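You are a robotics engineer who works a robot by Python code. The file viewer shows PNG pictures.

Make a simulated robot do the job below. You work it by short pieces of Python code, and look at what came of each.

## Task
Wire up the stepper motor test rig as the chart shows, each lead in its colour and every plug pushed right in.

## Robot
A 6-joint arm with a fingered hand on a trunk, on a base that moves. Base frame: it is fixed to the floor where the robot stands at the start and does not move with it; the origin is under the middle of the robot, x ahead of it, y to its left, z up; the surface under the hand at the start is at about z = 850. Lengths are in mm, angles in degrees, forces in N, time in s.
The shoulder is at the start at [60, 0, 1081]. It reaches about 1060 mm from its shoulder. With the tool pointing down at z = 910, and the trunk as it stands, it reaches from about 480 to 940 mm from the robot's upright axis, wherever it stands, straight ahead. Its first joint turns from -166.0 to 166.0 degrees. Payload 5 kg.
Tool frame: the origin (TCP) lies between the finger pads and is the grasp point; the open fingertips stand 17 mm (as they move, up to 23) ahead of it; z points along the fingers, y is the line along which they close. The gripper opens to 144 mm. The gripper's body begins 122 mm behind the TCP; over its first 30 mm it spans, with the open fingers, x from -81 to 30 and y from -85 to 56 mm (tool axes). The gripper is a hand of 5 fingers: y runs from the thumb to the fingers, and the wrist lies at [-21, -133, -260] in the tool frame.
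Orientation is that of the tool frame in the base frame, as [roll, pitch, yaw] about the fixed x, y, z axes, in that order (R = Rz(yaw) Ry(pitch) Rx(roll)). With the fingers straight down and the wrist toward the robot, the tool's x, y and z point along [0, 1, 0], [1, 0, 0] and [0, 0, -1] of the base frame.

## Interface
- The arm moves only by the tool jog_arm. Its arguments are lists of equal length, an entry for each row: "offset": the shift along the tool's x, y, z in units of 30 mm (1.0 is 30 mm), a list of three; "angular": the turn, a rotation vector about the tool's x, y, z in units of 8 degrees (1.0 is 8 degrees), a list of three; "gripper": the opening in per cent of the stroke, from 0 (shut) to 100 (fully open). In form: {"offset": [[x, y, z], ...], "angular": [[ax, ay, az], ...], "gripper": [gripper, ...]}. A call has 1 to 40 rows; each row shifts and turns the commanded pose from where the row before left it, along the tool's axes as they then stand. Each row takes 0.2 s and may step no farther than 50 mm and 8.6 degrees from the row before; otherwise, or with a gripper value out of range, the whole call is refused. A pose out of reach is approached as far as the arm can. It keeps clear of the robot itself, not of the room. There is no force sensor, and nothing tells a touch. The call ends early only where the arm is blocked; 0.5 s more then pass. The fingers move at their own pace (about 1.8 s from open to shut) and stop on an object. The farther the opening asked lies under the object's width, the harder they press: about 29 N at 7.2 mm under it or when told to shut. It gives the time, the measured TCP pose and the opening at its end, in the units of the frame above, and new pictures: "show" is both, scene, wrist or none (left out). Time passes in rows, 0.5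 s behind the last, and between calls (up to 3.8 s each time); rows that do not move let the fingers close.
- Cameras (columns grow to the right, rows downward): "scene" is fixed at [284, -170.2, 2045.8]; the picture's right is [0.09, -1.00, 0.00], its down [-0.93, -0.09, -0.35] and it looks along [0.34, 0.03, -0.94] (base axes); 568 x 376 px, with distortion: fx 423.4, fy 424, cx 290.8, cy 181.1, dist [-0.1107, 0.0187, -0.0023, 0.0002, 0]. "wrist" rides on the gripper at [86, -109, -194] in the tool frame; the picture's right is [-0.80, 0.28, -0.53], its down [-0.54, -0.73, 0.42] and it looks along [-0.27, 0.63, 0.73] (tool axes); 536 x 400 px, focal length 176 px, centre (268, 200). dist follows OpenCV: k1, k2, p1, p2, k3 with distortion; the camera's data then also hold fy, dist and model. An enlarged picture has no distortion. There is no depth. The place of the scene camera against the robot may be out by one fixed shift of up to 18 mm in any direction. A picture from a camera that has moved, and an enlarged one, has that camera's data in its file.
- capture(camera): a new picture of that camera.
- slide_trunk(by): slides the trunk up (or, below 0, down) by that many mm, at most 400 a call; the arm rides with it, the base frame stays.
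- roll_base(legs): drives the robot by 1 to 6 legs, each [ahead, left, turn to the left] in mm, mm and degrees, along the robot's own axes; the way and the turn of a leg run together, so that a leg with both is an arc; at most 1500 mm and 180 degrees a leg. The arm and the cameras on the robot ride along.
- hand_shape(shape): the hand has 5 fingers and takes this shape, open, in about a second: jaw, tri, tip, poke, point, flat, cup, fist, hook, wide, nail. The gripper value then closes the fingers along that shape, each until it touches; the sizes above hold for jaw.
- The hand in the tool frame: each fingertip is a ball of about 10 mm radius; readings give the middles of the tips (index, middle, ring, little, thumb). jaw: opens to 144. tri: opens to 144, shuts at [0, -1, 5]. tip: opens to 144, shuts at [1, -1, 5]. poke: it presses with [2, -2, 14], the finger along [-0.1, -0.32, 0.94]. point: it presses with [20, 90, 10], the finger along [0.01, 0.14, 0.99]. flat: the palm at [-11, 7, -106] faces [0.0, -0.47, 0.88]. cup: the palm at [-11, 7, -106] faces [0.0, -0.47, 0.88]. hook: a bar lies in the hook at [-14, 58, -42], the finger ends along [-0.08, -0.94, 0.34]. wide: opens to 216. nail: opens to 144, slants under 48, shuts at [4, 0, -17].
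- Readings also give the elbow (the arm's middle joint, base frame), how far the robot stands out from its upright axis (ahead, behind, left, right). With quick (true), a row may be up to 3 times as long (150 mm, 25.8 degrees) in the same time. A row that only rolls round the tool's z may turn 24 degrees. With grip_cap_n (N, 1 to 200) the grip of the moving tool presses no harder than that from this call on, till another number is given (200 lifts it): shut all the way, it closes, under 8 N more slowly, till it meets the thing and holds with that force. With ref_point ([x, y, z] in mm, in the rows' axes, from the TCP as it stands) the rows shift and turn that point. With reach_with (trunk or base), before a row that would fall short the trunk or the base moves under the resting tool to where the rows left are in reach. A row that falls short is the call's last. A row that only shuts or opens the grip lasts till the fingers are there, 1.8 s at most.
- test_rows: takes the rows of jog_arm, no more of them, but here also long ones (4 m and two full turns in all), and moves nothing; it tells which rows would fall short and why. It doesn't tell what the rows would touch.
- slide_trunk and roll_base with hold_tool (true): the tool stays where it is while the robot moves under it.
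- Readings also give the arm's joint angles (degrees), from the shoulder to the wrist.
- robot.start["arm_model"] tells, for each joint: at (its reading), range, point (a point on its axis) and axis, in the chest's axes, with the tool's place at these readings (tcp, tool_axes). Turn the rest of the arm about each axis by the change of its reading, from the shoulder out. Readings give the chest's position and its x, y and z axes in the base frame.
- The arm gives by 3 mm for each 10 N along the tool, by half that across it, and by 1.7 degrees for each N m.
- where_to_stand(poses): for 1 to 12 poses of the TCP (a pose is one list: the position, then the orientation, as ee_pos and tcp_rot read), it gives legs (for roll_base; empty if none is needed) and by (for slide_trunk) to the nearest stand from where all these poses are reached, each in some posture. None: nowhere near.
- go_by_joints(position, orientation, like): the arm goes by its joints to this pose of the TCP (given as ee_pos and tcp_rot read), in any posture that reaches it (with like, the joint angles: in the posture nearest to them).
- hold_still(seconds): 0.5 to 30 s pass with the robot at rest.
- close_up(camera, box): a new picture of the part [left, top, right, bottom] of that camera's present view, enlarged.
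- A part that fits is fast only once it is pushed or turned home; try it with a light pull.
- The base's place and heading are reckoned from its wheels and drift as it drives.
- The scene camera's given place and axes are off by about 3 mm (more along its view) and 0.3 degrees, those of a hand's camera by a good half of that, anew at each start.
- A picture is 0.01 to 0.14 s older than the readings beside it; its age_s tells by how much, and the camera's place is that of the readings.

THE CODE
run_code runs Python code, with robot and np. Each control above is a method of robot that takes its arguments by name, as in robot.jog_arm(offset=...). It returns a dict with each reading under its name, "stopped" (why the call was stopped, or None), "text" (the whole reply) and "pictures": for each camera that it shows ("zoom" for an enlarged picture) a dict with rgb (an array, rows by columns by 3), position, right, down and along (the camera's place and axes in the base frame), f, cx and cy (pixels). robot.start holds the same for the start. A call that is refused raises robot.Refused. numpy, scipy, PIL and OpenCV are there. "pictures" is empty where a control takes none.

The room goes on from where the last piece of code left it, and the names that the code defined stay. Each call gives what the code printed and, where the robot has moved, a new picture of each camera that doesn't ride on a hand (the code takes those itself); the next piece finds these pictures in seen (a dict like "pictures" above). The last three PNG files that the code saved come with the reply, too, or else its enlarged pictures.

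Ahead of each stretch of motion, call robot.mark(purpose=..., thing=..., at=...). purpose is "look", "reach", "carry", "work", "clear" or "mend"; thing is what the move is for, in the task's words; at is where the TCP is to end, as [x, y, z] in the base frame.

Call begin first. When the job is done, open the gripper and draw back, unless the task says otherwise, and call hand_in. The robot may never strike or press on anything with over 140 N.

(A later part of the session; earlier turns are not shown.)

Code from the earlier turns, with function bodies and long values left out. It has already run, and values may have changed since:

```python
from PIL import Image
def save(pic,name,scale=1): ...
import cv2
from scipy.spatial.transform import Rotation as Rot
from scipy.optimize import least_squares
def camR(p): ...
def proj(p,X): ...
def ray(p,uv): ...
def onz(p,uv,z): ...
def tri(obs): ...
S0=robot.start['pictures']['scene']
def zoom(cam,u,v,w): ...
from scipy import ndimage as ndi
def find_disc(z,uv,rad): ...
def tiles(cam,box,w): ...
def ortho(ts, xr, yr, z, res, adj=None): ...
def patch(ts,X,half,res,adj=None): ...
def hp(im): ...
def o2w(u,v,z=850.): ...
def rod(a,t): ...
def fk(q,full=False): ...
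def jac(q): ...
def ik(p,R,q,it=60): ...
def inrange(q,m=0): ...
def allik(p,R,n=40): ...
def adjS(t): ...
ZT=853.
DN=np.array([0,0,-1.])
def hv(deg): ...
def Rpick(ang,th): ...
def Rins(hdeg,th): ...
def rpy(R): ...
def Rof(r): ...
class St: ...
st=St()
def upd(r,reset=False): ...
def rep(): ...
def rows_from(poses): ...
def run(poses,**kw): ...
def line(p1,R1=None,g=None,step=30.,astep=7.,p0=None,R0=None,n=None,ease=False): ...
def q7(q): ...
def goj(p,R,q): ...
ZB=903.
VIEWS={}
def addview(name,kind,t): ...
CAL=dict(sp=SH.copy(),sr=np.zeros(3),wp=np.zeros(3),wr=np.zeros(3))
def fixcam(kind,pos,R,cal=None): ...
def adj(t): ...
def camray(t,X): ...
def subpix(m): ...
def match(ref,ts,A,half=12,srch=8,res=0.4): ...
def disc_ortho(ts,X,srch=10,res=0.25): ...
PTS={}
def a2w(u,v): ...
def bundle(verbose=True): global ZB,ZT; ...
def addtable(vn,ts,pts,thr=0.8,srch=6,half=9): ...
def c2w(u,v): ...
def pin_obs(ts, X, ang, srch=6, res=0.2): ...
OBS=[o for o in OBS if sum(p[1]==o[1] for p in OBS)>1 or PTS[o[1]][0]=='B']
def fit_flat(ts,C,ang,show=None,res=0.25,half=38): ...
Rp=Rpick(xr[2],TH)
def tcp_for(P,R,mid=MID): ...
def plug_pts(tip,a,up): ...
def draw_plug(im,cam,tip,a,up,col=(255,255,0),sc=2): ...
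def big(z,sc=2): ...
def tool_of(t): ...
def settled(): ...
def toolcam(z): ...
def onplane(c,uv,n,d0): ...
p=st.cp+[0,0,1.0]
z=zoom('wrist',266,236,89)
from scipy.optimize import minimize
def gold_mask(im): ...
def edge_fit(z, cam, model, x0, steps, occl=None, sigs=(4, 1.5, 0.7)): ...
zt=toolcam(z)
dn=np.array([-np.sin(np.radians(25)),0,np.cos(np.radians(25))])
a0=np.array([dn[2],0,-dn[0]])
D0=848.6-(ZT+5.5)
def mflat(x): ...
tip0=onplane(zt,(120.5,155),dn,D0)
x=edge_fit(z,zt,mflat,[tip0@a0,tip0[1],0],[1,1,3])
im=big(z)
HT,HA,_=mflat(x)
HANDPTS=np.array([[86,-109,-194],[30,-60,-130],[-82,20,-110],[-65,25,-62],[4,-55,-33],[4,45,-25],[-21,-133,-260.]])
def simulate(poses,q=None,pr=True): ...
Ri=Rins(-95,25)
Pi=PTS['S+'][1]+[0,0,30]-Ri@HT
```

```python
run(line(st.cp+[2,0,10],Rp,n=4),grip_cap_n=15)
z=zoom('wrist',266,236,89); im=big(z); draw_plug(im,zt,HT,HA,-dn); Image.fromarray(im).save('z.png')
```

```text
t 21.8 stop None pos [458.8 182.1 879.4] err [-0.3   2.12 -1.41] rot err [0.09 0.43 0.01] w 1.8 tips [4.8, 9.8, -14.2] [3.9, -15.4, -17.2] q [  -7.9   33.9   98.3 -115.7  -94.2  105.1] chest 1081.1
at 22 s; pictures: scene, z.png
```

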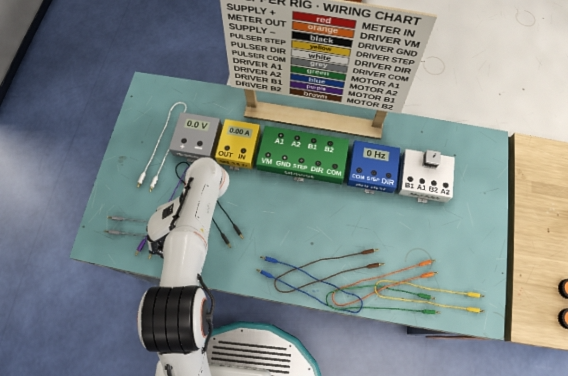

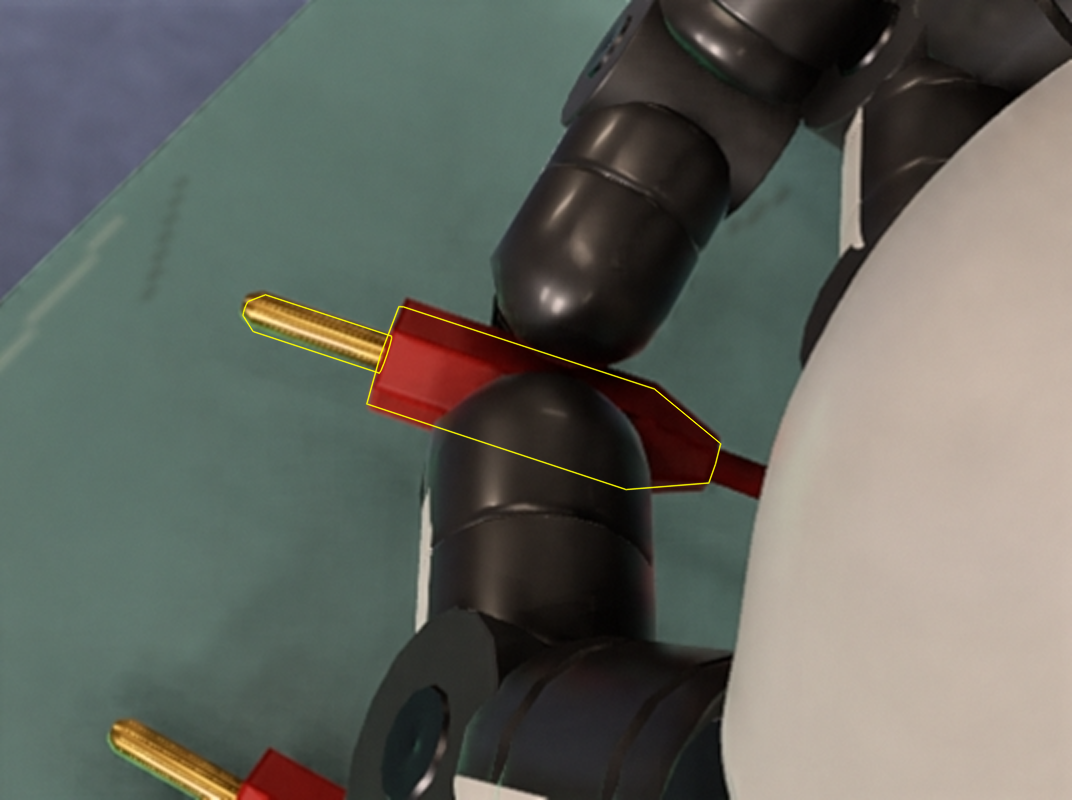

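```python
def Ralign(hdeg,HA):
    th=np.degrees(np.arctan2(HA[2],HA[0])); R=Rins(hdeg,th); a=R@HA
    v=np.cross(a,DN); return Rot.from_rotvec(v/ (np.linalg.norm(v)+1e-12)*np.arcsin(np.linalg.norm(v))).as_matrix()@R
def arc(ctrl,R1,g=None,step=40.,astep=7.,rs=(0.,1.),p0=None,R0=None,n=None,gs=0.):
    # Bezier path of the TCP with an eased pace; the turn runs over the part rs of it
    p0=st.cp if p0 is None else p0; R0=st.cR if R0 is None else R0; g=st.g if g is None else g
    C=np.array([p0]+[np.array(c,float) for c in ctrl]); t=np.linspace(0,1,400)
    from math import comb
    m=len(C)-1; P=sum(comb(m,i)*(t**i*(1-t)**(m-i))[:,None]*C[i] for i in range(m+1))
    L=np.r_[0,np.cumsum(np.linalg.norm(np.diff(P,axis=0),axis=1))]
    rv=Rot.from_matrix(R1@R0.T).as_rotvec(); A=np.degrees(np.linalg.norm(rv))
    u=np.clip((L/L[-1]-rs[0])/(rs[1]-rs[0]),0,1); u=0.5*u+0.5*u*u*(3-2*u)
    cost=np.r_[0,np.cumsum(np.maximum(np.diff(L)/step,np.diff(u)*A/astep))]
    if n is None: n=int(np.ceil(cost[-1]))+3
    v=np.minimum(1,np.minimum((np.arange(n)+1)/2.6,(n-np.arange(n))/3.2)); s=np.cumsum(v)/v.sum()*cost[-1]
    out=[]
    for k,si in enumerate(s):
        p=np.array([np.interp(si,cost,P[:,i]) for i in range(3)])
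        out.append((p,Rot.from_rotvec(rv*np.interp(si,cost,u)).as_matrix()@R0,g if k>=gs*n else st.g))
    return out
Ri=Ralign(-15,HA); Sx=PTS['S+'][1]
Pi=Sx+[-8,0,25]-Ri@HT
ps=arc([st.cp+[40,0,130],Pi+[-90,0,70],Pi],Ri,rs=(0.05,0.9))
o=simulate(ps)
if all(x[1] for x in o):
    run(ps); settled()
    w=robot.capture(camera='wrist')['pictures']['wrist']; save(w,'w.png',2)
    z=zoom('wrist',250,236,89); im=big(z); draw_plug(im,toolcam(z),HT,HA,-dn); Image.fromarray(im).save('z.png')
    uv=proj(adj(S0),Sx+[0,0,40]); zs=zoom('scene',*uv,70); save(zs,'s.png',2)
```

```text
[464. 180. 894.] [  -8.   33.   97. -115.  -96.  107.] True 1.6 86 919
[478. 181. 919.] [  -8.   30.   97. -116.  -95.  107.] True 3.3 86 943
[498. 184. 942.] [  -8.   25.   98. -117.  -91.  105.] True 4.4 86 966
[517. 186. 958.] [  -8.   22.   99. -119.  -85.  102.] True 5.6 86 981
[536. 189. 969.] [  -8.   19.  101. -121.  -79.   99.] True 6.4 85 991
[555. 191. 978.] [  -9.   16.  103. -123.  -72.   95.] True 7.1 84 999
[573. 194. 985.] [ -10.   13.  105. -124.  -64.   90.] True 7.6 81 1005
[592. 197. 991.] [ -10.   11.  108. -125.  -56.   85.] True 8.1 73 1009
[610. 199. 995.] [ -11.   10.  110. -124.  -47.   79.] True 8.5 63 1012
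[629. 202. 998.] [ -12.    9.  113. -122.  -39.   70.] True 8.8 51 1014
[ 649.  205. 1000.] [ -13.    8.  115. -116.  -30.   59.] True 11.7 39 1014
[ 670.  208. 1000.] [ -14.    9.  117. -102.  -22.   40.] True 19.0 28 1013
[691. 210. 999.] [-15.  11. 118. -74. -18.   8.] True 31.7 22 1011
[716. 213. 996.] [-17.  14. 119. -39. -20. -27.] True 35.2 25 1006
[744. 216. 990.] [-17.  18. 118. -15. -28. -48.] True 23.4 36 999
[776. 219. 978.] [-18.  24. 114.  -5. -35. -55.] True 10.0 46 981
[796. 220. 967.] [-17.  28. 110.  -6. -35. -54.] True 3.8 47 969
[806. 220. 960.] [-17.  30. 108.  -7. -35. -54.] True 1.8 47 963
t 26.5 stop None pos [806.2 221.4 955.2] err [ 0.47  1.61 -4.98] rot err [-0.01  0.51 -0.26] w 0.6 tips [5.2, 8.0, -14.6] [3.8, -15.6, -18.5] q [-16.9  30.1 108.2  -6.5 -34.2 -54. ] chest 1081.1
settled [806.48 221.03 958.43] err [ 0.75  1.24 -1.75] rot err [ 0.1   0.33 -0.15]
at 26 s; pictures: scene, w.png, z.png, s.png
```

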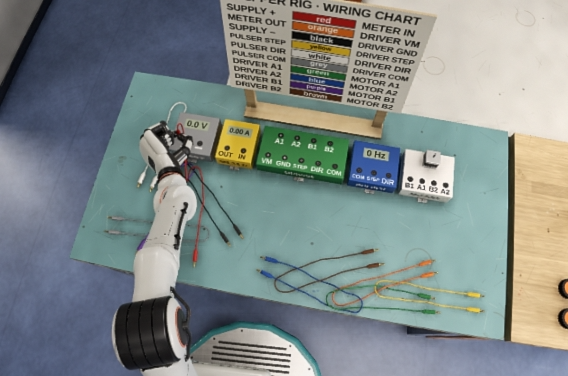

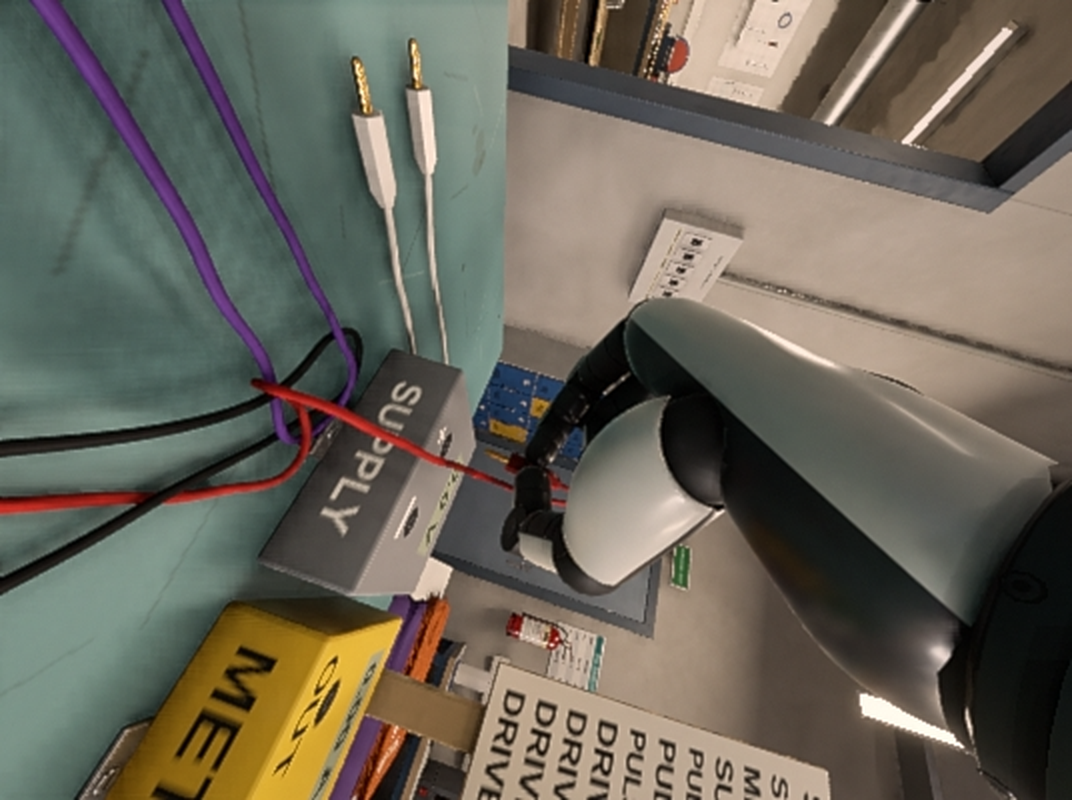

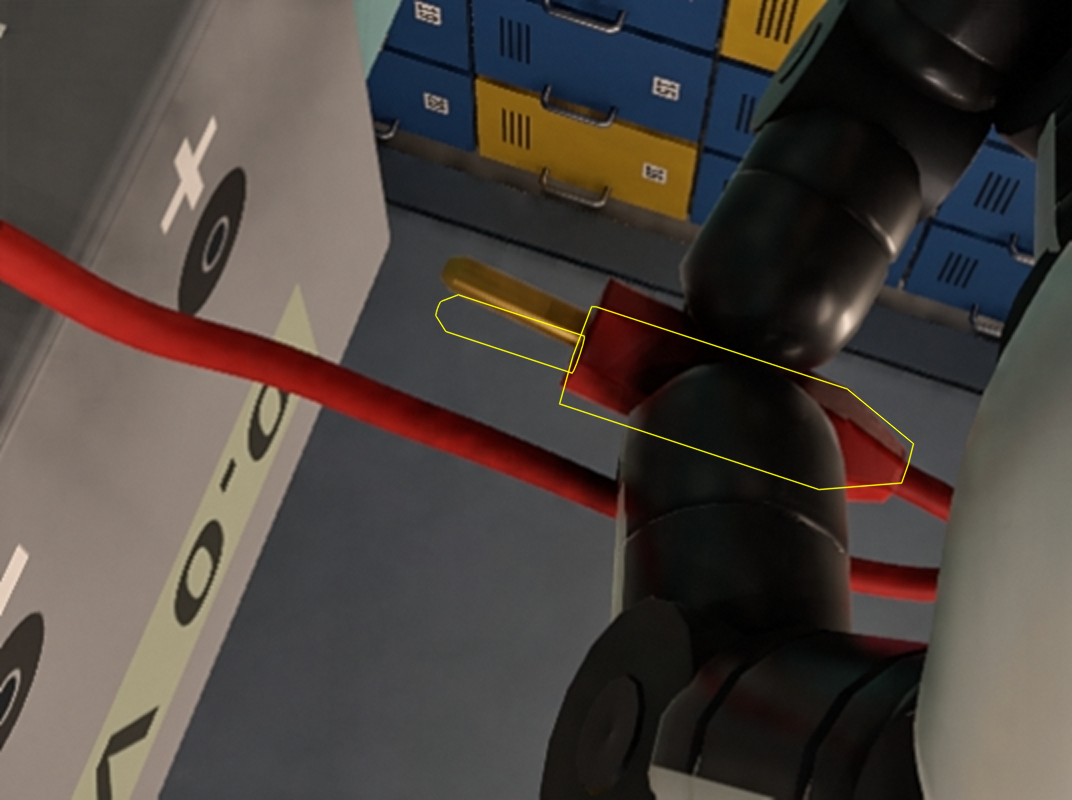

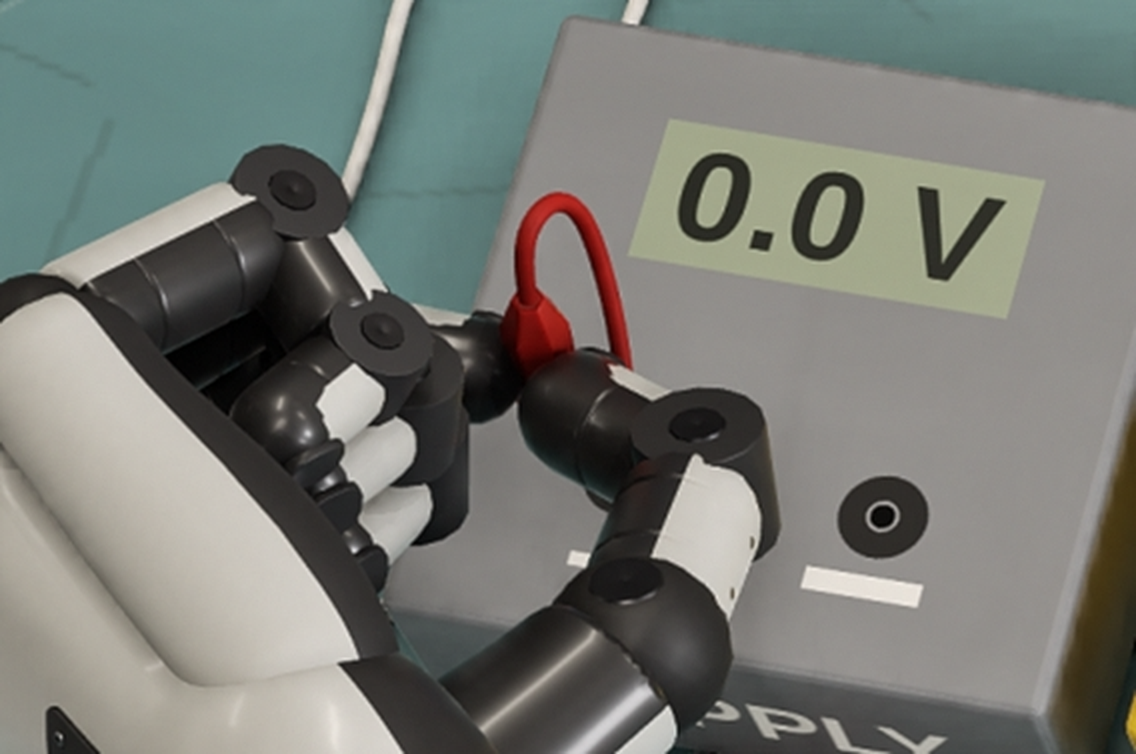

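```python
d=ray(zs,(270,160)); uvS=proj(adj(S0),adj(zs)['position']+ray(adj(zs),(270,160))*1230)
zs2=zoom('scene',*uvS,30); save(zs2,'s.png',2)
zw2=zoom('wrist',263,234,50); save(zw2,'z.png',2)
zw3=zoom('wrist',150,205,110); save(zw3,'z3.png',2)
```

```text
at 26 s; pictures: s.png, z.png, z3.png
```

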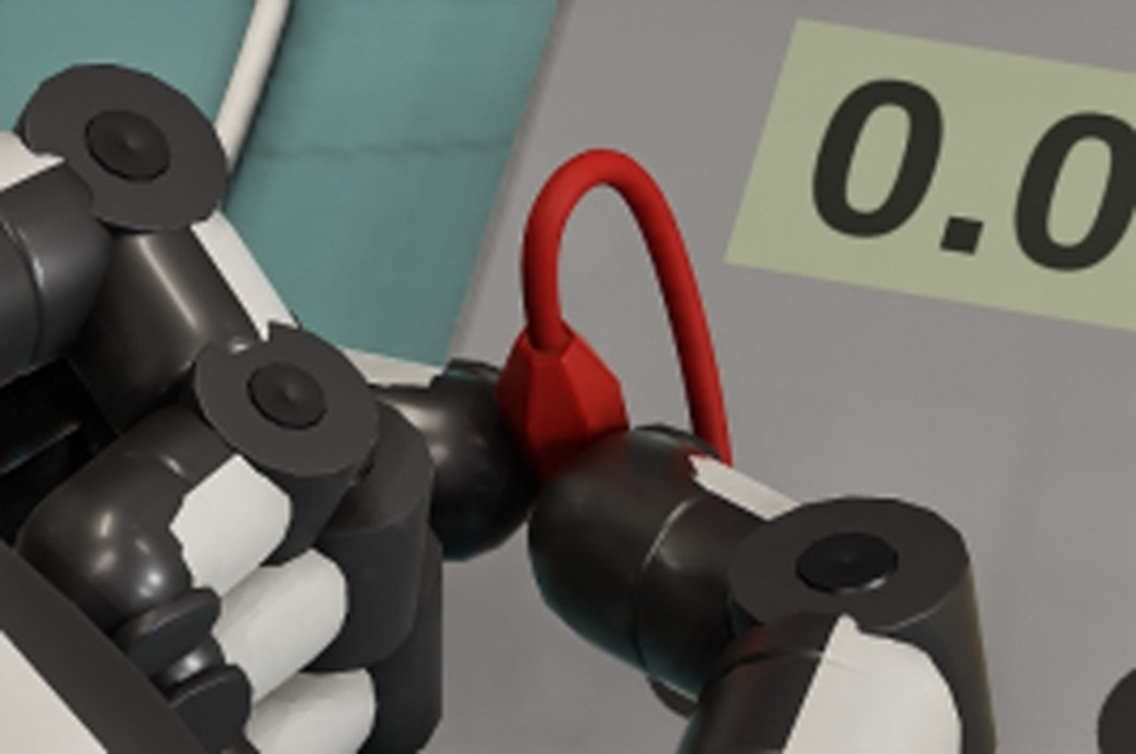

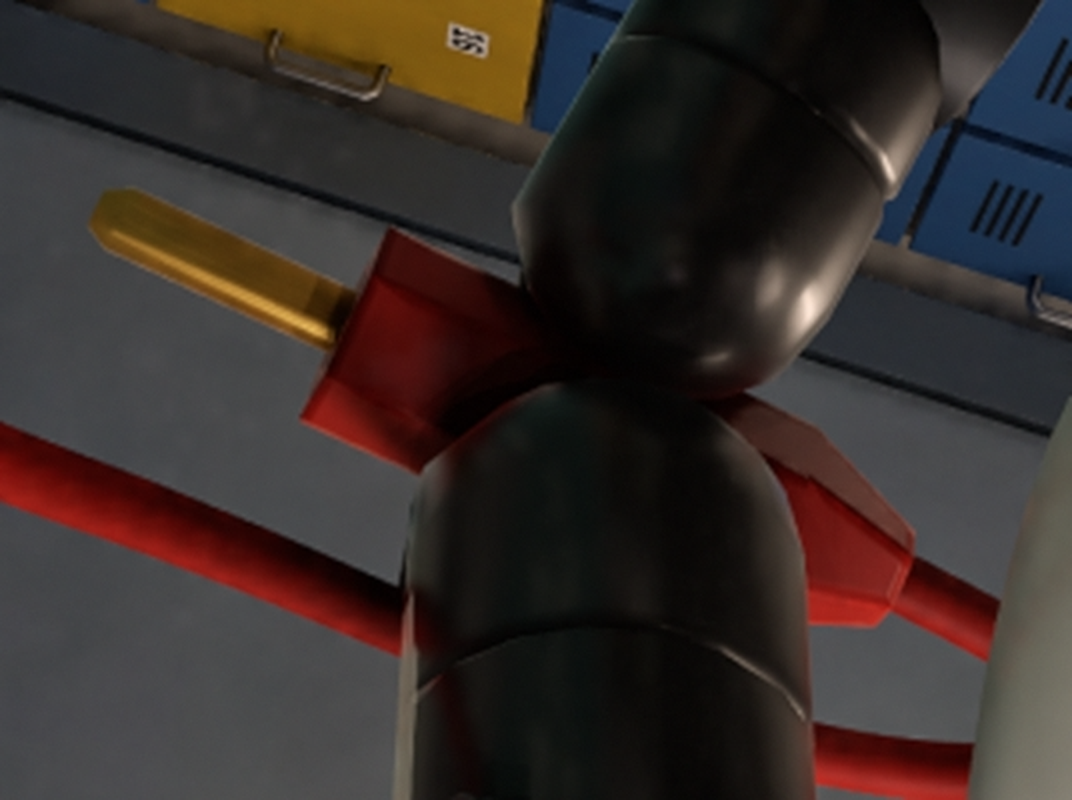

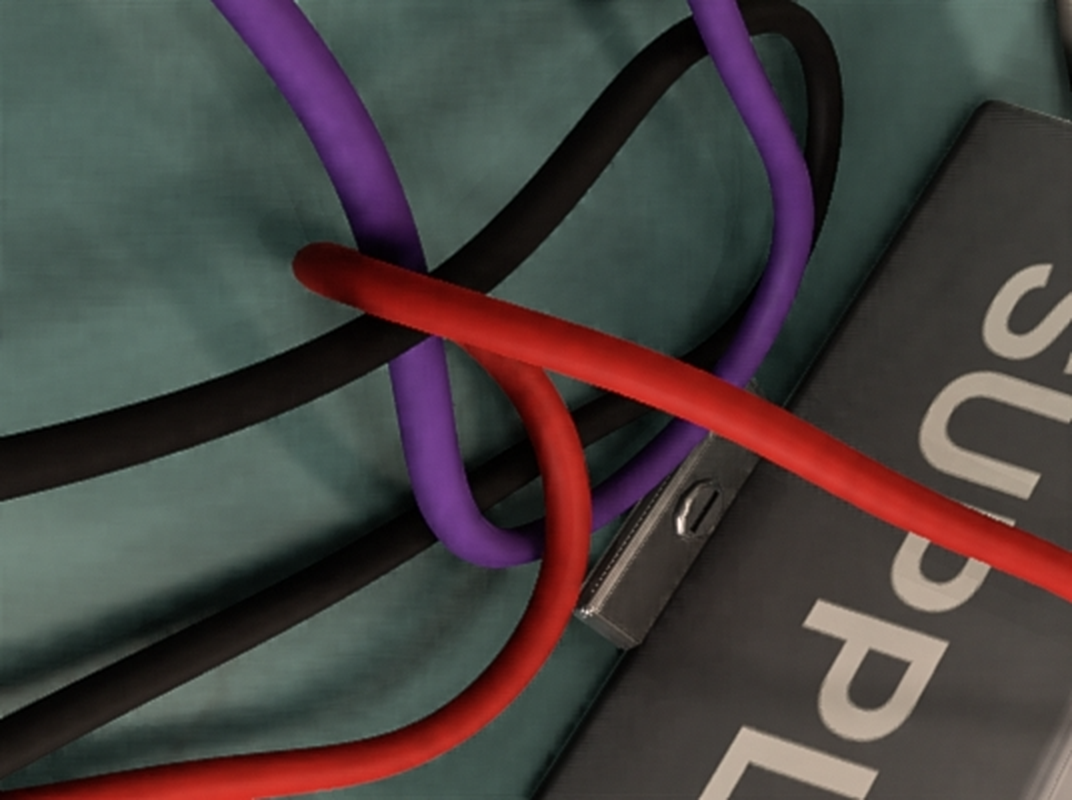

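```python
TW3=tiles('wrist',[130,170,270,400],89)
def sock_obs(vn,ts,keys,thr=0.88,srch=8):
    addview(vn,'wrist',ts[0])
    for k in keys:
        mx,Y=disc_ortho(ts,PTS[k][1],srch); print(k,round(mx,2),Y-PTS[k][1])
        if mx>thr: OBS.append((vn,k,camray(ts[0],Y)))
sock_obs('W3',TW3,['S+','S-','MOUT','MIN'])
Image.fromarray(ortho(TW3,(740,900),(0,280),ZB,0.3,adj)).save('b.png')
import inspect
VP={}
def bundle(verbose=True,extra=None):
    global ZT,ZB
    ks=list(PTS); vs=[v for v in VIEWS if VIEWS[v]['kind']=='wrist']
    x0=np.r_[CAL['sp'],CAL['sr'],CAL['wp'],CAL['wr'],ZT,ZB,np.concatenate([VP.get(v,np.zeros(6)) for v in vs]),np.concatenate([PTS[k][1] for k in ks])]
    def unpack(x):
        return dict(sp=x[0:3],sr=x[3:6],wp=x[6:9],wr=x[9:12]),x[12],x[13],x[14:14+6*len(vs)].reshape(-1,6),x[14+6*len(vs):].reshape(-1,3)
    oi=np.array([ks.index(o[1]) for o in OBS]); od=np.array([o[2] for o in OBS]); vn=list(VIEWS); ov=np.array([vn.index(o[0]) for o in OBS])
    kind=np.array([PTS[k][0] for k in ks])
    def res(x):
        c,zt,zb,vv,P=unpack(x); ps=[];Rs=[]
        for v in vn:
            V=VIEWS[v]; p,R=fixcam(V['kind'],V['pos'],V['R'],c)
            if v in vs: e=vv[vs.index(v)]; p=p+e[:3]; R=R@Rot.from_rotvec(np.radians(e[3:])).as_matrix()
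            ps.append(p);Rs.append(R)
        D=np.einsum('nij,nj->ni',np.array(Rs)[ov],P[oi]-np.array(ps)[ov]); n=np.linalg.norm(D,axis=1)[:,None]
        e=(D/n-od)*n/0.15
        zz=np.where(kind=='B',(P[:,2]-zb)/0.05,np.where(kind=='T',(P[:,2]-zt)/0.05,(P[:,2]-zt-5.5)/1))
        return np.r_[e.ravel(),zz,c['sp']/12,c['sr']/0.3,c['wp']/1.7,c['wr']/0.17,(vv[:,:3]/0.7).ravel(),(vv[:,3:]/0.1).ravel()]
    s=least_squares(res,x0,loss='soft_l1',f_scale=2.)
    c,ZT,ZB,vv,P=unpack(s.x); CAL.update({k:v.copy() for k,v in c.items()})
    for v,e in zip(vs,vv): VP[v]=e.copy()
    for k,p in zip(ks,P): PTS[k]=(PTS[k][0],p.copy())
    e=np.linalg.norm(s.fun[:3*len(OBS)].reshape(-1,3),axis=1)*0.15
    sd=np.sqrt(np.diag(np.linalg.pinv(s.jac.T@s.jac)))[:14]
    if verbose: print(CAL,ZT,ZB,'\nsd',sd,'\nres rms',np.sqrt((e**2).mean()),[(OBS[i][0],OBS[i][1],round(e[i],2)) for i in np.argsort(-e)[:5]],'\n',vv[-6:])
bundle(); print(PTS['S+'])
```

```text
S+ 0.22 [8.61 0.79 0.  ]
S- 0.13 [-8.75  2.35  0.  ]
MOUT 0.23 [-1.28 -8.75  0.  ]
MIN 0.31 [7.71 7.   0.  ]
{'sp': array([ 6.4 , 14.74,  2.92]), 'sr': array([0.2 , 0.32, 0.09]), 'wp': array([ 0.34, -1.3 ,  1.81]), 'wr': array([ 0.07, -0.12, -0.07])} 854.8632186935363 904.6904568766952 
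sd [2.95 2.6  4.35 0.12 0.15 0.15 1.3  1.45 1.45 0.1  0.11 0.12 3.06 2.87] 
res rms 0.09633706358958116 [('W0', 't2', np.float64(0.26)), ('W0', 't16', np.float64(0.24)), ('S', 't16', np.float64(0.21)), ('S', 't2', np.float64(0.21)), ('S', 't139', np.float64(0.2))] 
 [[ 0.24 -0.09  0.33  0.01  0.03  0.02]
 [-0.1  -0.03 -0.6   0.05 -0.03  0.03]
 [-0.15  0.07  0.23 -0.02  0.04 -0.01]
 [-0.   -0.   -0.    0.    0.    0.  ]]
('B', array([801.11, 219.72, 904.69]))
at 26 s; pictures: b.png
```

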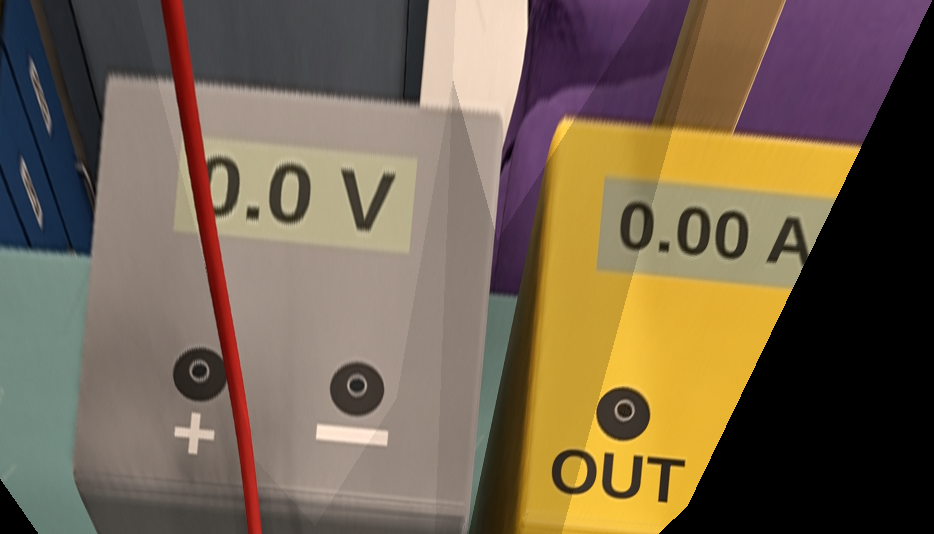

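```python
sock_obs('W3',TW3,['S+','S-','MOUT'],thr=0.8,srch=20)
bundle(); print(PTS['S+'])
```

```text
S+ 0.93 [-15.08  -0.02   0.  ]
S- 0.96 [-14.89   2.77   0.  ]
MOUT 0.94 [-14.53   7.68   0.  ]
{'sp': array([ 6.31, 13.3 ,  3.65]), 'sr': array([0.24, 0.32, 0.21]), 'wp': array([0.18, 0.12, 3.68]), 'wr': array([ 0.03, -0.06, -0.  ])} 851.082508434302 901.054270184567 
sd [2.87 2.35 2.11 0.12 0.14 0.1  0.69 0.82 0.64 0.09 0.09 0.08 0.9  0.83] 
res rms 0.09574142325852106 [('W0', 't2', np.float64(0.27)), ('W0', 't16', np.float64(0.24)), ('S', 't2', np.float64(0.21)), ('S', 't16', np.float64(0.21)), ('W0', 't15', np.float64(0.2))] 
 [[ 0.18 -0.    0.51  0.01  0.05  0.  ]
 [-0.14  0.12 -0.5   0.04 -0.03  0.  ]
 [-0.2   0.28 -0.06 -0.04  0.04 -0.03]
 [ 0.13 -0.45  0.04 -0.02  0.01  0.04]]
('B', array([802.08, 221.48, 901.05]))
at 26 s; pictures: none, as the robot has not moved
```

```python
def adjv(t,v):
    t=adj(t); e=VP[v]; R=camR(t)@Rot.from_rotvec(np.radians(e[3:])).as_matrix(); t['position']=t['position']+e[:3]; t['right'],t['down'],t['along']=R; return t
cw=adjv(zw2,'W3'); cs=adj(zs2)
px=lambda u,v:((u-0.5)/2,(v-0.5)/2)
rear,miss=tri([(cw['position'],ray(cw,px(896,581))),(cs['position'],ray(cs,px(545,335)))]); print(rear,miss)
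p_t,R_t=tool_of(zw2); p_t=p_t+VP['W3'][:3]
print('rear in tool',R_t.T@(rear-p_t))
dt=ray(cw,px(92,208)); n=np.linalg.norm(rear-cw['position'])
im=big(zs2); imw=big(zw2)
for dd,col in ((-8,(255,255,0)),(0,(0,255,0)),(8,(0,255,255))):
    tip=cw['position']+dt*(n+dd); a=(tip-rear); L=np.linalg.norm(a); a/=L
    print(dd,tip,round(L,2),a,'tool',R_t.T@(tip-p_t),R_t.T@a)
    uv=proj(cs,np.array([rear,rear+a*8.5,rear+a*36]))*2+.5; print(uv)
    for q_ in uv: cv2.circle(im,tuple(int(v) for v in q_),3,col,-1)
for t in st.r['fingertips']:
    X=p_t+R_t@np.array(t); uv=proj(cs,X)*2+0.5; d=(X-cs['position'])@cs['along']
    cv2.circle(im,tuple(int(v) for v in uv),int(2*10*cs['f']/d),(0,255,0),1)
Image.fromarray(im).save('s.png')
```

```text
[800.13 219.97 978.62] [np.float64(0.09949245961506445), np.float64(0.09949245961512823)]
rear in tool [-15.62  -1.97 -14.16]
-8 [789.   223.54 927.67] 52.27 [-0.21  0.07 -0.97] tool [35.42 -2.23 -2.89] [ 0.98 -0.    0.22]
[[546.03 334.99]
 [558.18 387.89]
 [596.5  554.79]]
0 [796.69 225.36 926.42] 52.58 [-0.07  0.1  -0.99] tool [33.62  1.53  3.94] [0.94 0.07 0.34]
[[546.03 334.99]
 [558.03 377.21]
 [595.83 510.14]]
8 [804.38 227.19 925.18] 54.09 [ 0.08  0.13 -0.99] tool [31.83  5.28 10.78] [0.88 0.13 0.46]
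[[546.03 334.99]
 [557.63 365.97]
 [594.12 463.39]]
at 26 s; pictures: s.png
```

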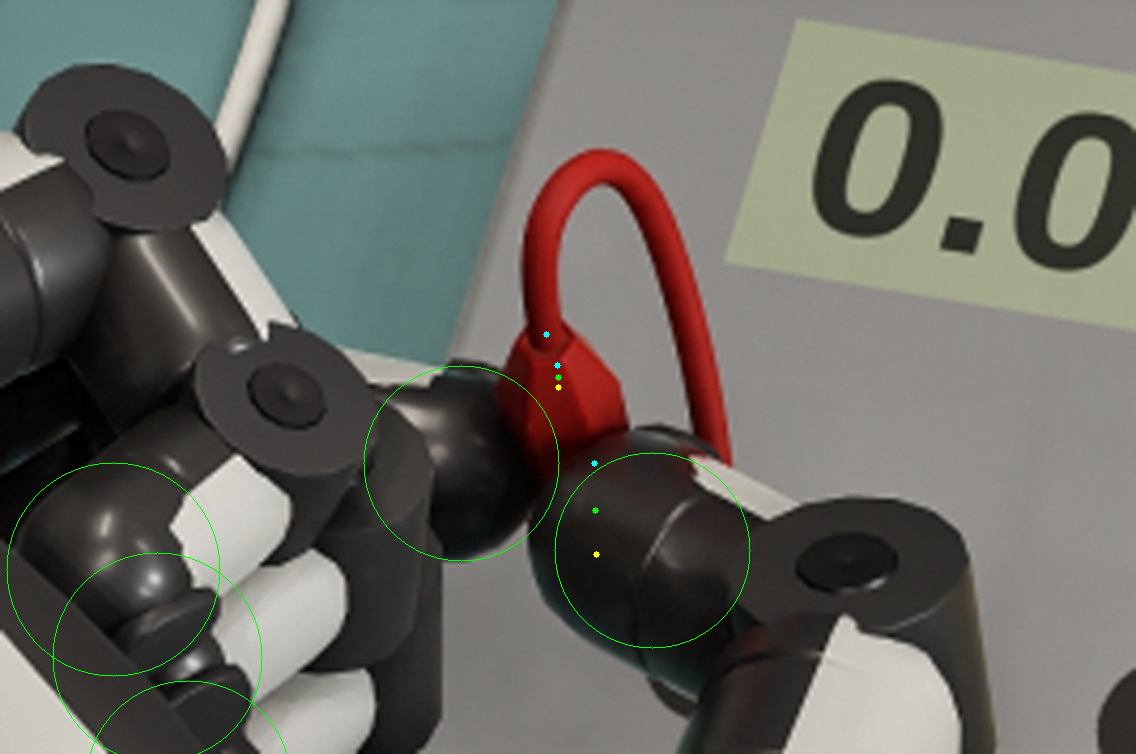

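```python
DIM=dict(lp=16.,rp=1.9,lb=28.,lt=8.,rb=6.05,rr=2.9)
def frame(a,roll,ref):
    b=ref-a*(a@ref); b/=np.linalg.norm(b); u=np.cross(a,b); t=np.radians(roll)+np.arange(6)*np.pi/3
    return np.cos(t)[:,None]*b+np.sin(t)[:,None]*u
def plug_edges(tip,a,roll,ref,C,D=None):
    # visible edges as (A,B,kind) seen from C
    D=D or DIM; E=frame(a,roll,ref); F=tip-a*D['lp']; Sh=F-a*D['lb']; Re=Sh-a*D['lt']
    V0,V1,V2=F+E*D['rb'],Sh+E*D['rb'],Re+E*D['rr']; nx=np.roll(np.arange(6),-1)
    N=(E+E[nx]); N/=np.linalg.norm(N,axis=1)[:,None]
    vb=((C-V0)*N).sum(1)>0; Nt=N*D['lt']-a*(D['rb']-D['rr'])*0.866; vt=((C-V1)*Nt).sum(1)>0
    vf=(C-F)@a>0; vr=(C-Re)@a<0; S=[]
    for i in range(6):
        j=nx[i]; k=i-1
        if vb[i] or vb[k]: S.append((V0[i],V1[i],'s' if vb[i]!=vb[k] else 'i'))
        if vt[i] or vt[k]: S.append((V1[i],V2[i],'s' if vt[i]!=vt[k] else 'i'))
        if vb[i] or vf: S.append((V0[i],V0[j],'s' if vb[i]!=vf else 'i'))
        if vb[i] or vt[i]: S.append((V1[i],V1[j],'s' if vb[i]!=vt[i] else 'i'))
        if vt[i] or vr: S.append((V2[i],V2[j],'s' if vt[i]!=vr else 'i'))
    v=tip-a*8-C; v/=np.linalg.norm(v); n=np.cross(a,v); n/=np.linalg.norm(n); e=np.cross(v,n); e*=np.sign(e@a); r=D['rp']
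    for s in (1,-1): S.append((tip-a*r+s*r*n,F+a*1+s*r*n,'p'))
    c=tip-a*r
    for t in (-1.2,-.4,.4): S.append((c+r*(e*np.cos(t)+n*np.sin(t)),c+r*(e*np.cos(t+.8)+n*np.sin(t+.8)),'p'))
    return S
def draw_edges(im,cam,S,col=(255,255,0),sc=2):
    for A,B,k in S:
        uv=(proj(cam,np.array([A,B]))*sc+(sc-1)/2)*16
        cv2.line(im,tuple(int(v) for v in uv[0]),tuple(int(v) for v in uv[1]),col,1,cv2.LINE_AA,4)
def prep(z):
    im=z['rgb'].astype(np.float32)
    return cv2.GaussianBlur(cv2.cvtColor(im/255.,cv2.COLOR_RGB2LAB),(0,0),0.9)
def measure(L,cam,S,ok,rng_px):
    # for points along each edge: the offset to the strongest nearby edge across it
    out=[]; o=np.arange(-rng_px-1,rng_px+1.01,0.5); H,W=L.shape[:2]
    for idx,(A,B,k) in enumerate(S):
        a,b=proj(cam,A),proj(cam,B); l=np.linalg.norm(b-a)
        if l<4: continue
        T=(b-a)/l; N=np.array([T[1],-T[0]]); m=max(1,int(l/7))
        for t in (np.arange(m)+.5)/m:
            P=a+(b-a)*t
            if not(8<P[0]<W-8 and 8<P[1]<H-8) or not ok(P,k): continue
            Q=P+o[:,None,None]*N+np.linspace(-1,1,5)[None,:,None]*T*min(3,l/m/3)
            pr=np.stack([ndi.map_coordinates(L[...,c],[Q[...,1],Q[...,0]],order=1,mode='nearest').mean(1) for c in range(3)],1)
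            g=np.linalg.norm(pr[2:]-pr[:-2],axis=1); oo=o[1:-1]; gw=g*np.exp(-0.5*(oo/rng_px)**2); i=np.argmax(gw)
            if 0<i<len(g)-1 and g[i]>=g[i-1] and g[i]>=g[i+1] and g[i]>0.6:
                d=oo[i]+0.25*(g[i-1]-g[i+1])/(g[i-1]-2*g[i]+g[i+1]-1e-9)
                out.append((A+(B-A)*t,P+N*d,N,min(1,g[i]/2.5),k))
    return out
def fit_plug(views,tip,a,roll,ref,prior=None,rngs=(5,3,2,1.5,1.5),verbose=True):
    # views: (Lab picture, camera, ok(P,kind), weight)
    tip=np.array(tip,float); a=np.array(a,float)/np.linalg.norm(a)
    for rg in rngs:
        M=[(cam,measure(L,cam,plug_edges(tip,a,roll,ref,cam['position']),ok,rg),w) for L,cam,ok,w in views]
        b=frame(a,0,ref)[0]; u=np.cross(a,b)
        def mv(x):
            R=Rot.from_rotvec(np.radians(b*x[3]+u*x[4])).as_matrix(); return R,R@Rot.from_rotvec(np.radians(a*x[5])).as_matrix()
        def res(x):
            R0,R1=mv(x); r=[]
            for cam,ms,w in M:
                if not ms: continue
                X=np.array([m[0] for m in ms])-tip; pin=np.array([m[4]=='p' for m in ms])[:,None]
                X=np.where(pin,X@R0.T,X@R1.T)+tip+x[:3]
                r.append(((proj(cam,X)-np.array([m[1] for m in ms]))*np.array([m[2] for m in ms])).sum(1)*np.array([m[3] for m in ms])*w/0.4)
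            if prior: r.append(prior(tip+x[:3],R0@a))
            r.append(x/[30,30,30,30,30,30]); return np.concatenate(r)
        s=least_squares(res,np.zeros(6),loss='soft_l1'); R0,R1=mv(s.x); e0=R1@frame(a,roll,ref)[0]
        tip=tip+s.x[:3]; a=R0@a; b=frame(a,0,ref)[0]; roll=np.degrees(np.arctan2(e0@np.cross(a,b),e0@b))
    sd=np.sqrt(np.diag(np.linalg.inv(s.jac.T@s.jac)))
    if verbose: print('n',[len(m[1]) for m in M],'rms',round(np.sqrt(np.mean(s.fun**2)),2),'sd',sd,'tip',tip,'a',np.round(a,3).tolist(),'roll',round(roll,1))
    return tip,a,roll
def redok(z,dil=3):
    im=cv2.GaussianBlur(z['rgb'],(0,0),1).astype(float); m=(im[...,0]>1.5*im[...,2]+8)
    dark=ndi.binary_opening((~m)&(im.max(2)<45),iterations=2)
    m=ndi.binary_dilation(m,iterations=dil)&~ndi.binary_dilation(dark,iterations=dil+2)
    return lambda P,k: m[int(P[1]),int(P[0])]
Lw,Ls=prep(zw2),prep(zs2)
ref=np.array([0,1.,0])
for dd in (-8,-4,0):
    tip=cw['position']+dt*(n+dd); a=tip-rear; a/=np.linalg.norm(a); tip=rear+52*a
    tip,a,roll=fit_plug([(Lw,cw,redok(zw2),1),(Ls,cs,lambda P,k,f=redok(zs2): k!='p' and P[1]<215 and f(P,k),0.7)],tip,a,-10,ref)
im=big(zs2); imw=big(zw2); draw_edges(im,cs,plug_edges(tip,a,roll,ref,cs['position'])); draw_edges(imw,cw,plug_edges(tip,a,roll,ref,cw['position']))
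Image.fromarray(im).save('s.png'); Image.fromarray(imw).save('z.png')
```

```text
n [55, 11] rms 0.51 sd [0.26 0.06 0.03 0.27 0.08 0.32] tip [788.8  223.58 927.79] a [-0.217, 0.067, -0.974] roll -12.2
n [52, 15] rms 0.7 sd [0.31 0.07 0.03 0.35 0.09 0.33] tip [792.76 224.49 927.31] a [-0.136, 0.087, -0.987] roll -9.9
n [55, 12] rms 0.49 sd [0.2  0.05 0.02 0.22 0.06 0.32] tip [792.35 224.39 927.31] a [-0.145, 0.085, -0.986] roll -11.9
at 26 s; pictures: s.png, z.png
```

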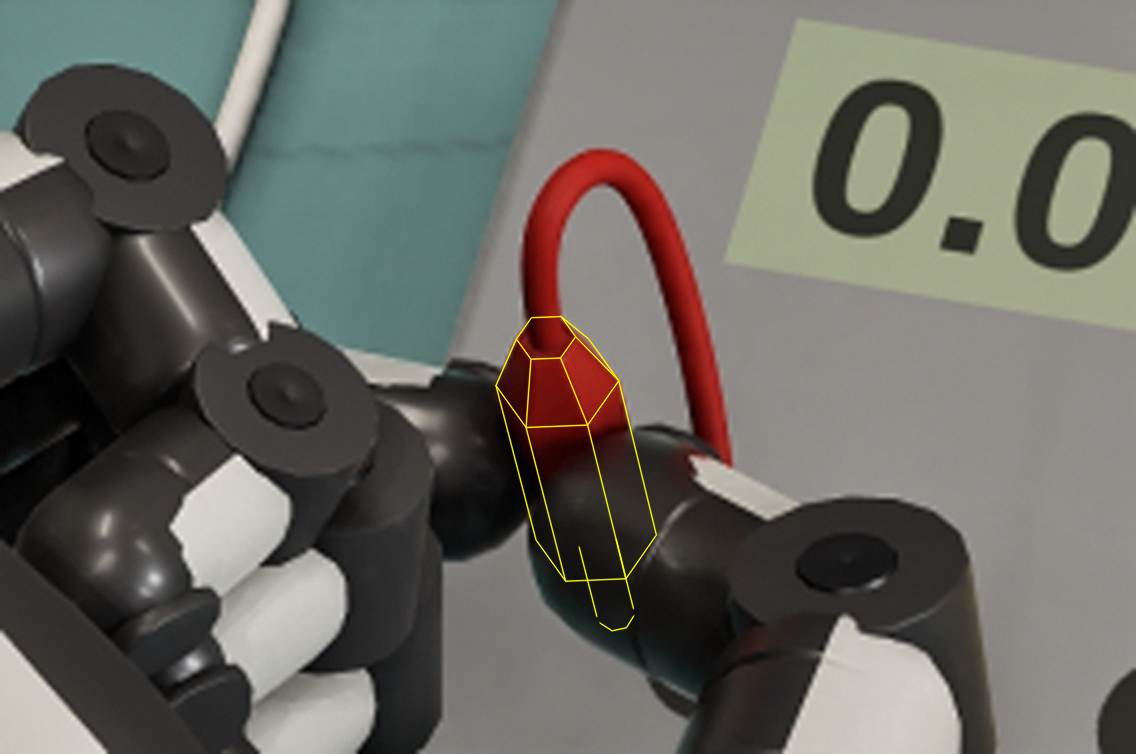

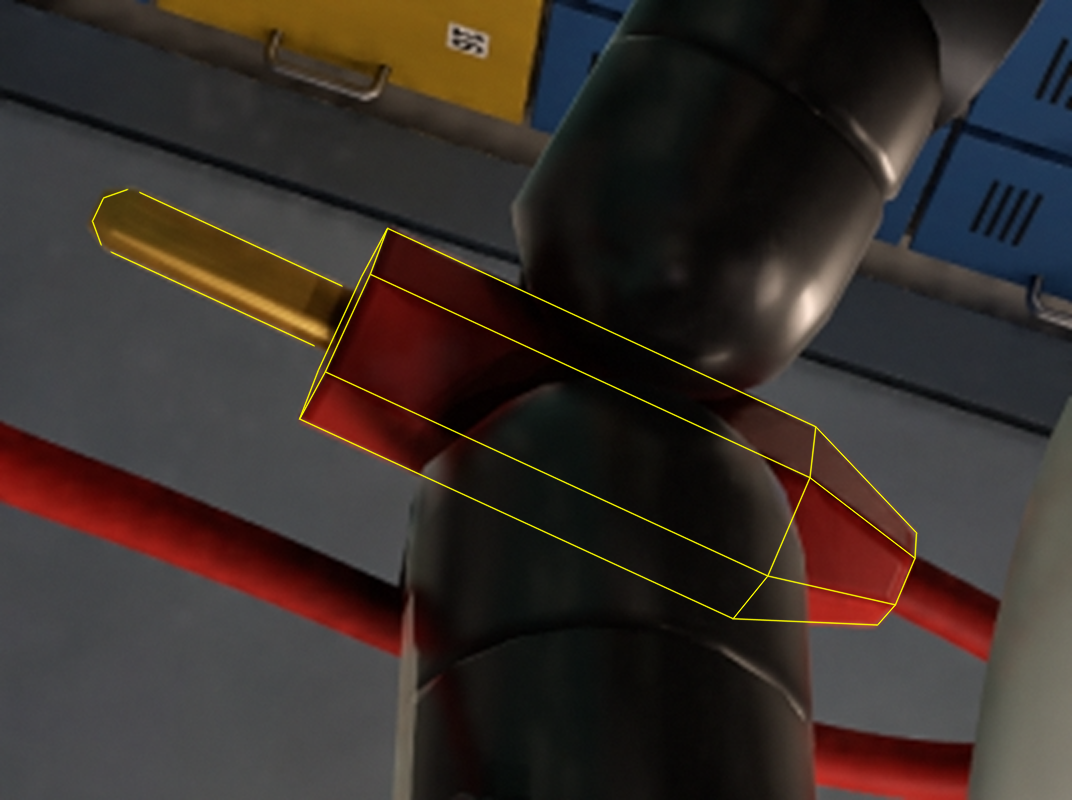

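```python
def rot_to(a,b):
    v=np.cross(a,b); return Rot.from_rotvec(v/(np.linalg.norm(v)+1e-12)*np.arctan2(np.linalg.norm(v),a@b)).as_matrix()
# plug in the camera's frame
def incam(cam,tip,a): R=camR(cam); return R@(tip-cam['position']),R@a
def outcam(cam,tc,ac): R=camR(cam); return cam['position']+R.T@tc,R.T@ac
TC,AC=incam(cw,tip,a); REFC=camR(cw)@ref
HT=R_t.T@(tip-p_t); HA=R_t.T@a; print(HT,HA)
Sx=PTS['S+'][1]; Rn=rot_to(a,DN)@R_t
robot.mark(purpose='carry',thing='red lead, first plug into SUPPLY +',at=(Sx-Rn@HT).tolist())
run(line(Sx+[0,0,5]-Rn@HT,Rn,n=7,ease=True)); settled()
zw2=zoom('wrist',256,234,60); save(zw2,'z.png',2)
zs2=zoom('scene',*proj(adj(S0),Sx+[0,0,45]),40); save(zs2,'s.png',2)
w=robot.capture(camera='wrist')['pictures']['wrist']; save(w,'w.png',2)
```

```text
[34.48 -0.53 -0.01] [0.96 0.03 0.28]
t 28.1 stop None pos [812.6 220.5 936.9] err [ 0.94  0.09 -2.26] rot err [ 0.07  0.39 -0.05] w 0.6 tips [5.2, 8.0, -14.6] [3.8, -15.6, -18.5] q [-18.2  35.2 109.2   6.  -47.3 -65.2] chest 1081.1
settled [811.52 219.62 938.24] err [-0.14 -0.79 -0.93] rot err [0.12 0.28 0.05]
at 28 s; pictures: scene, z.png, s.png, w.png
```

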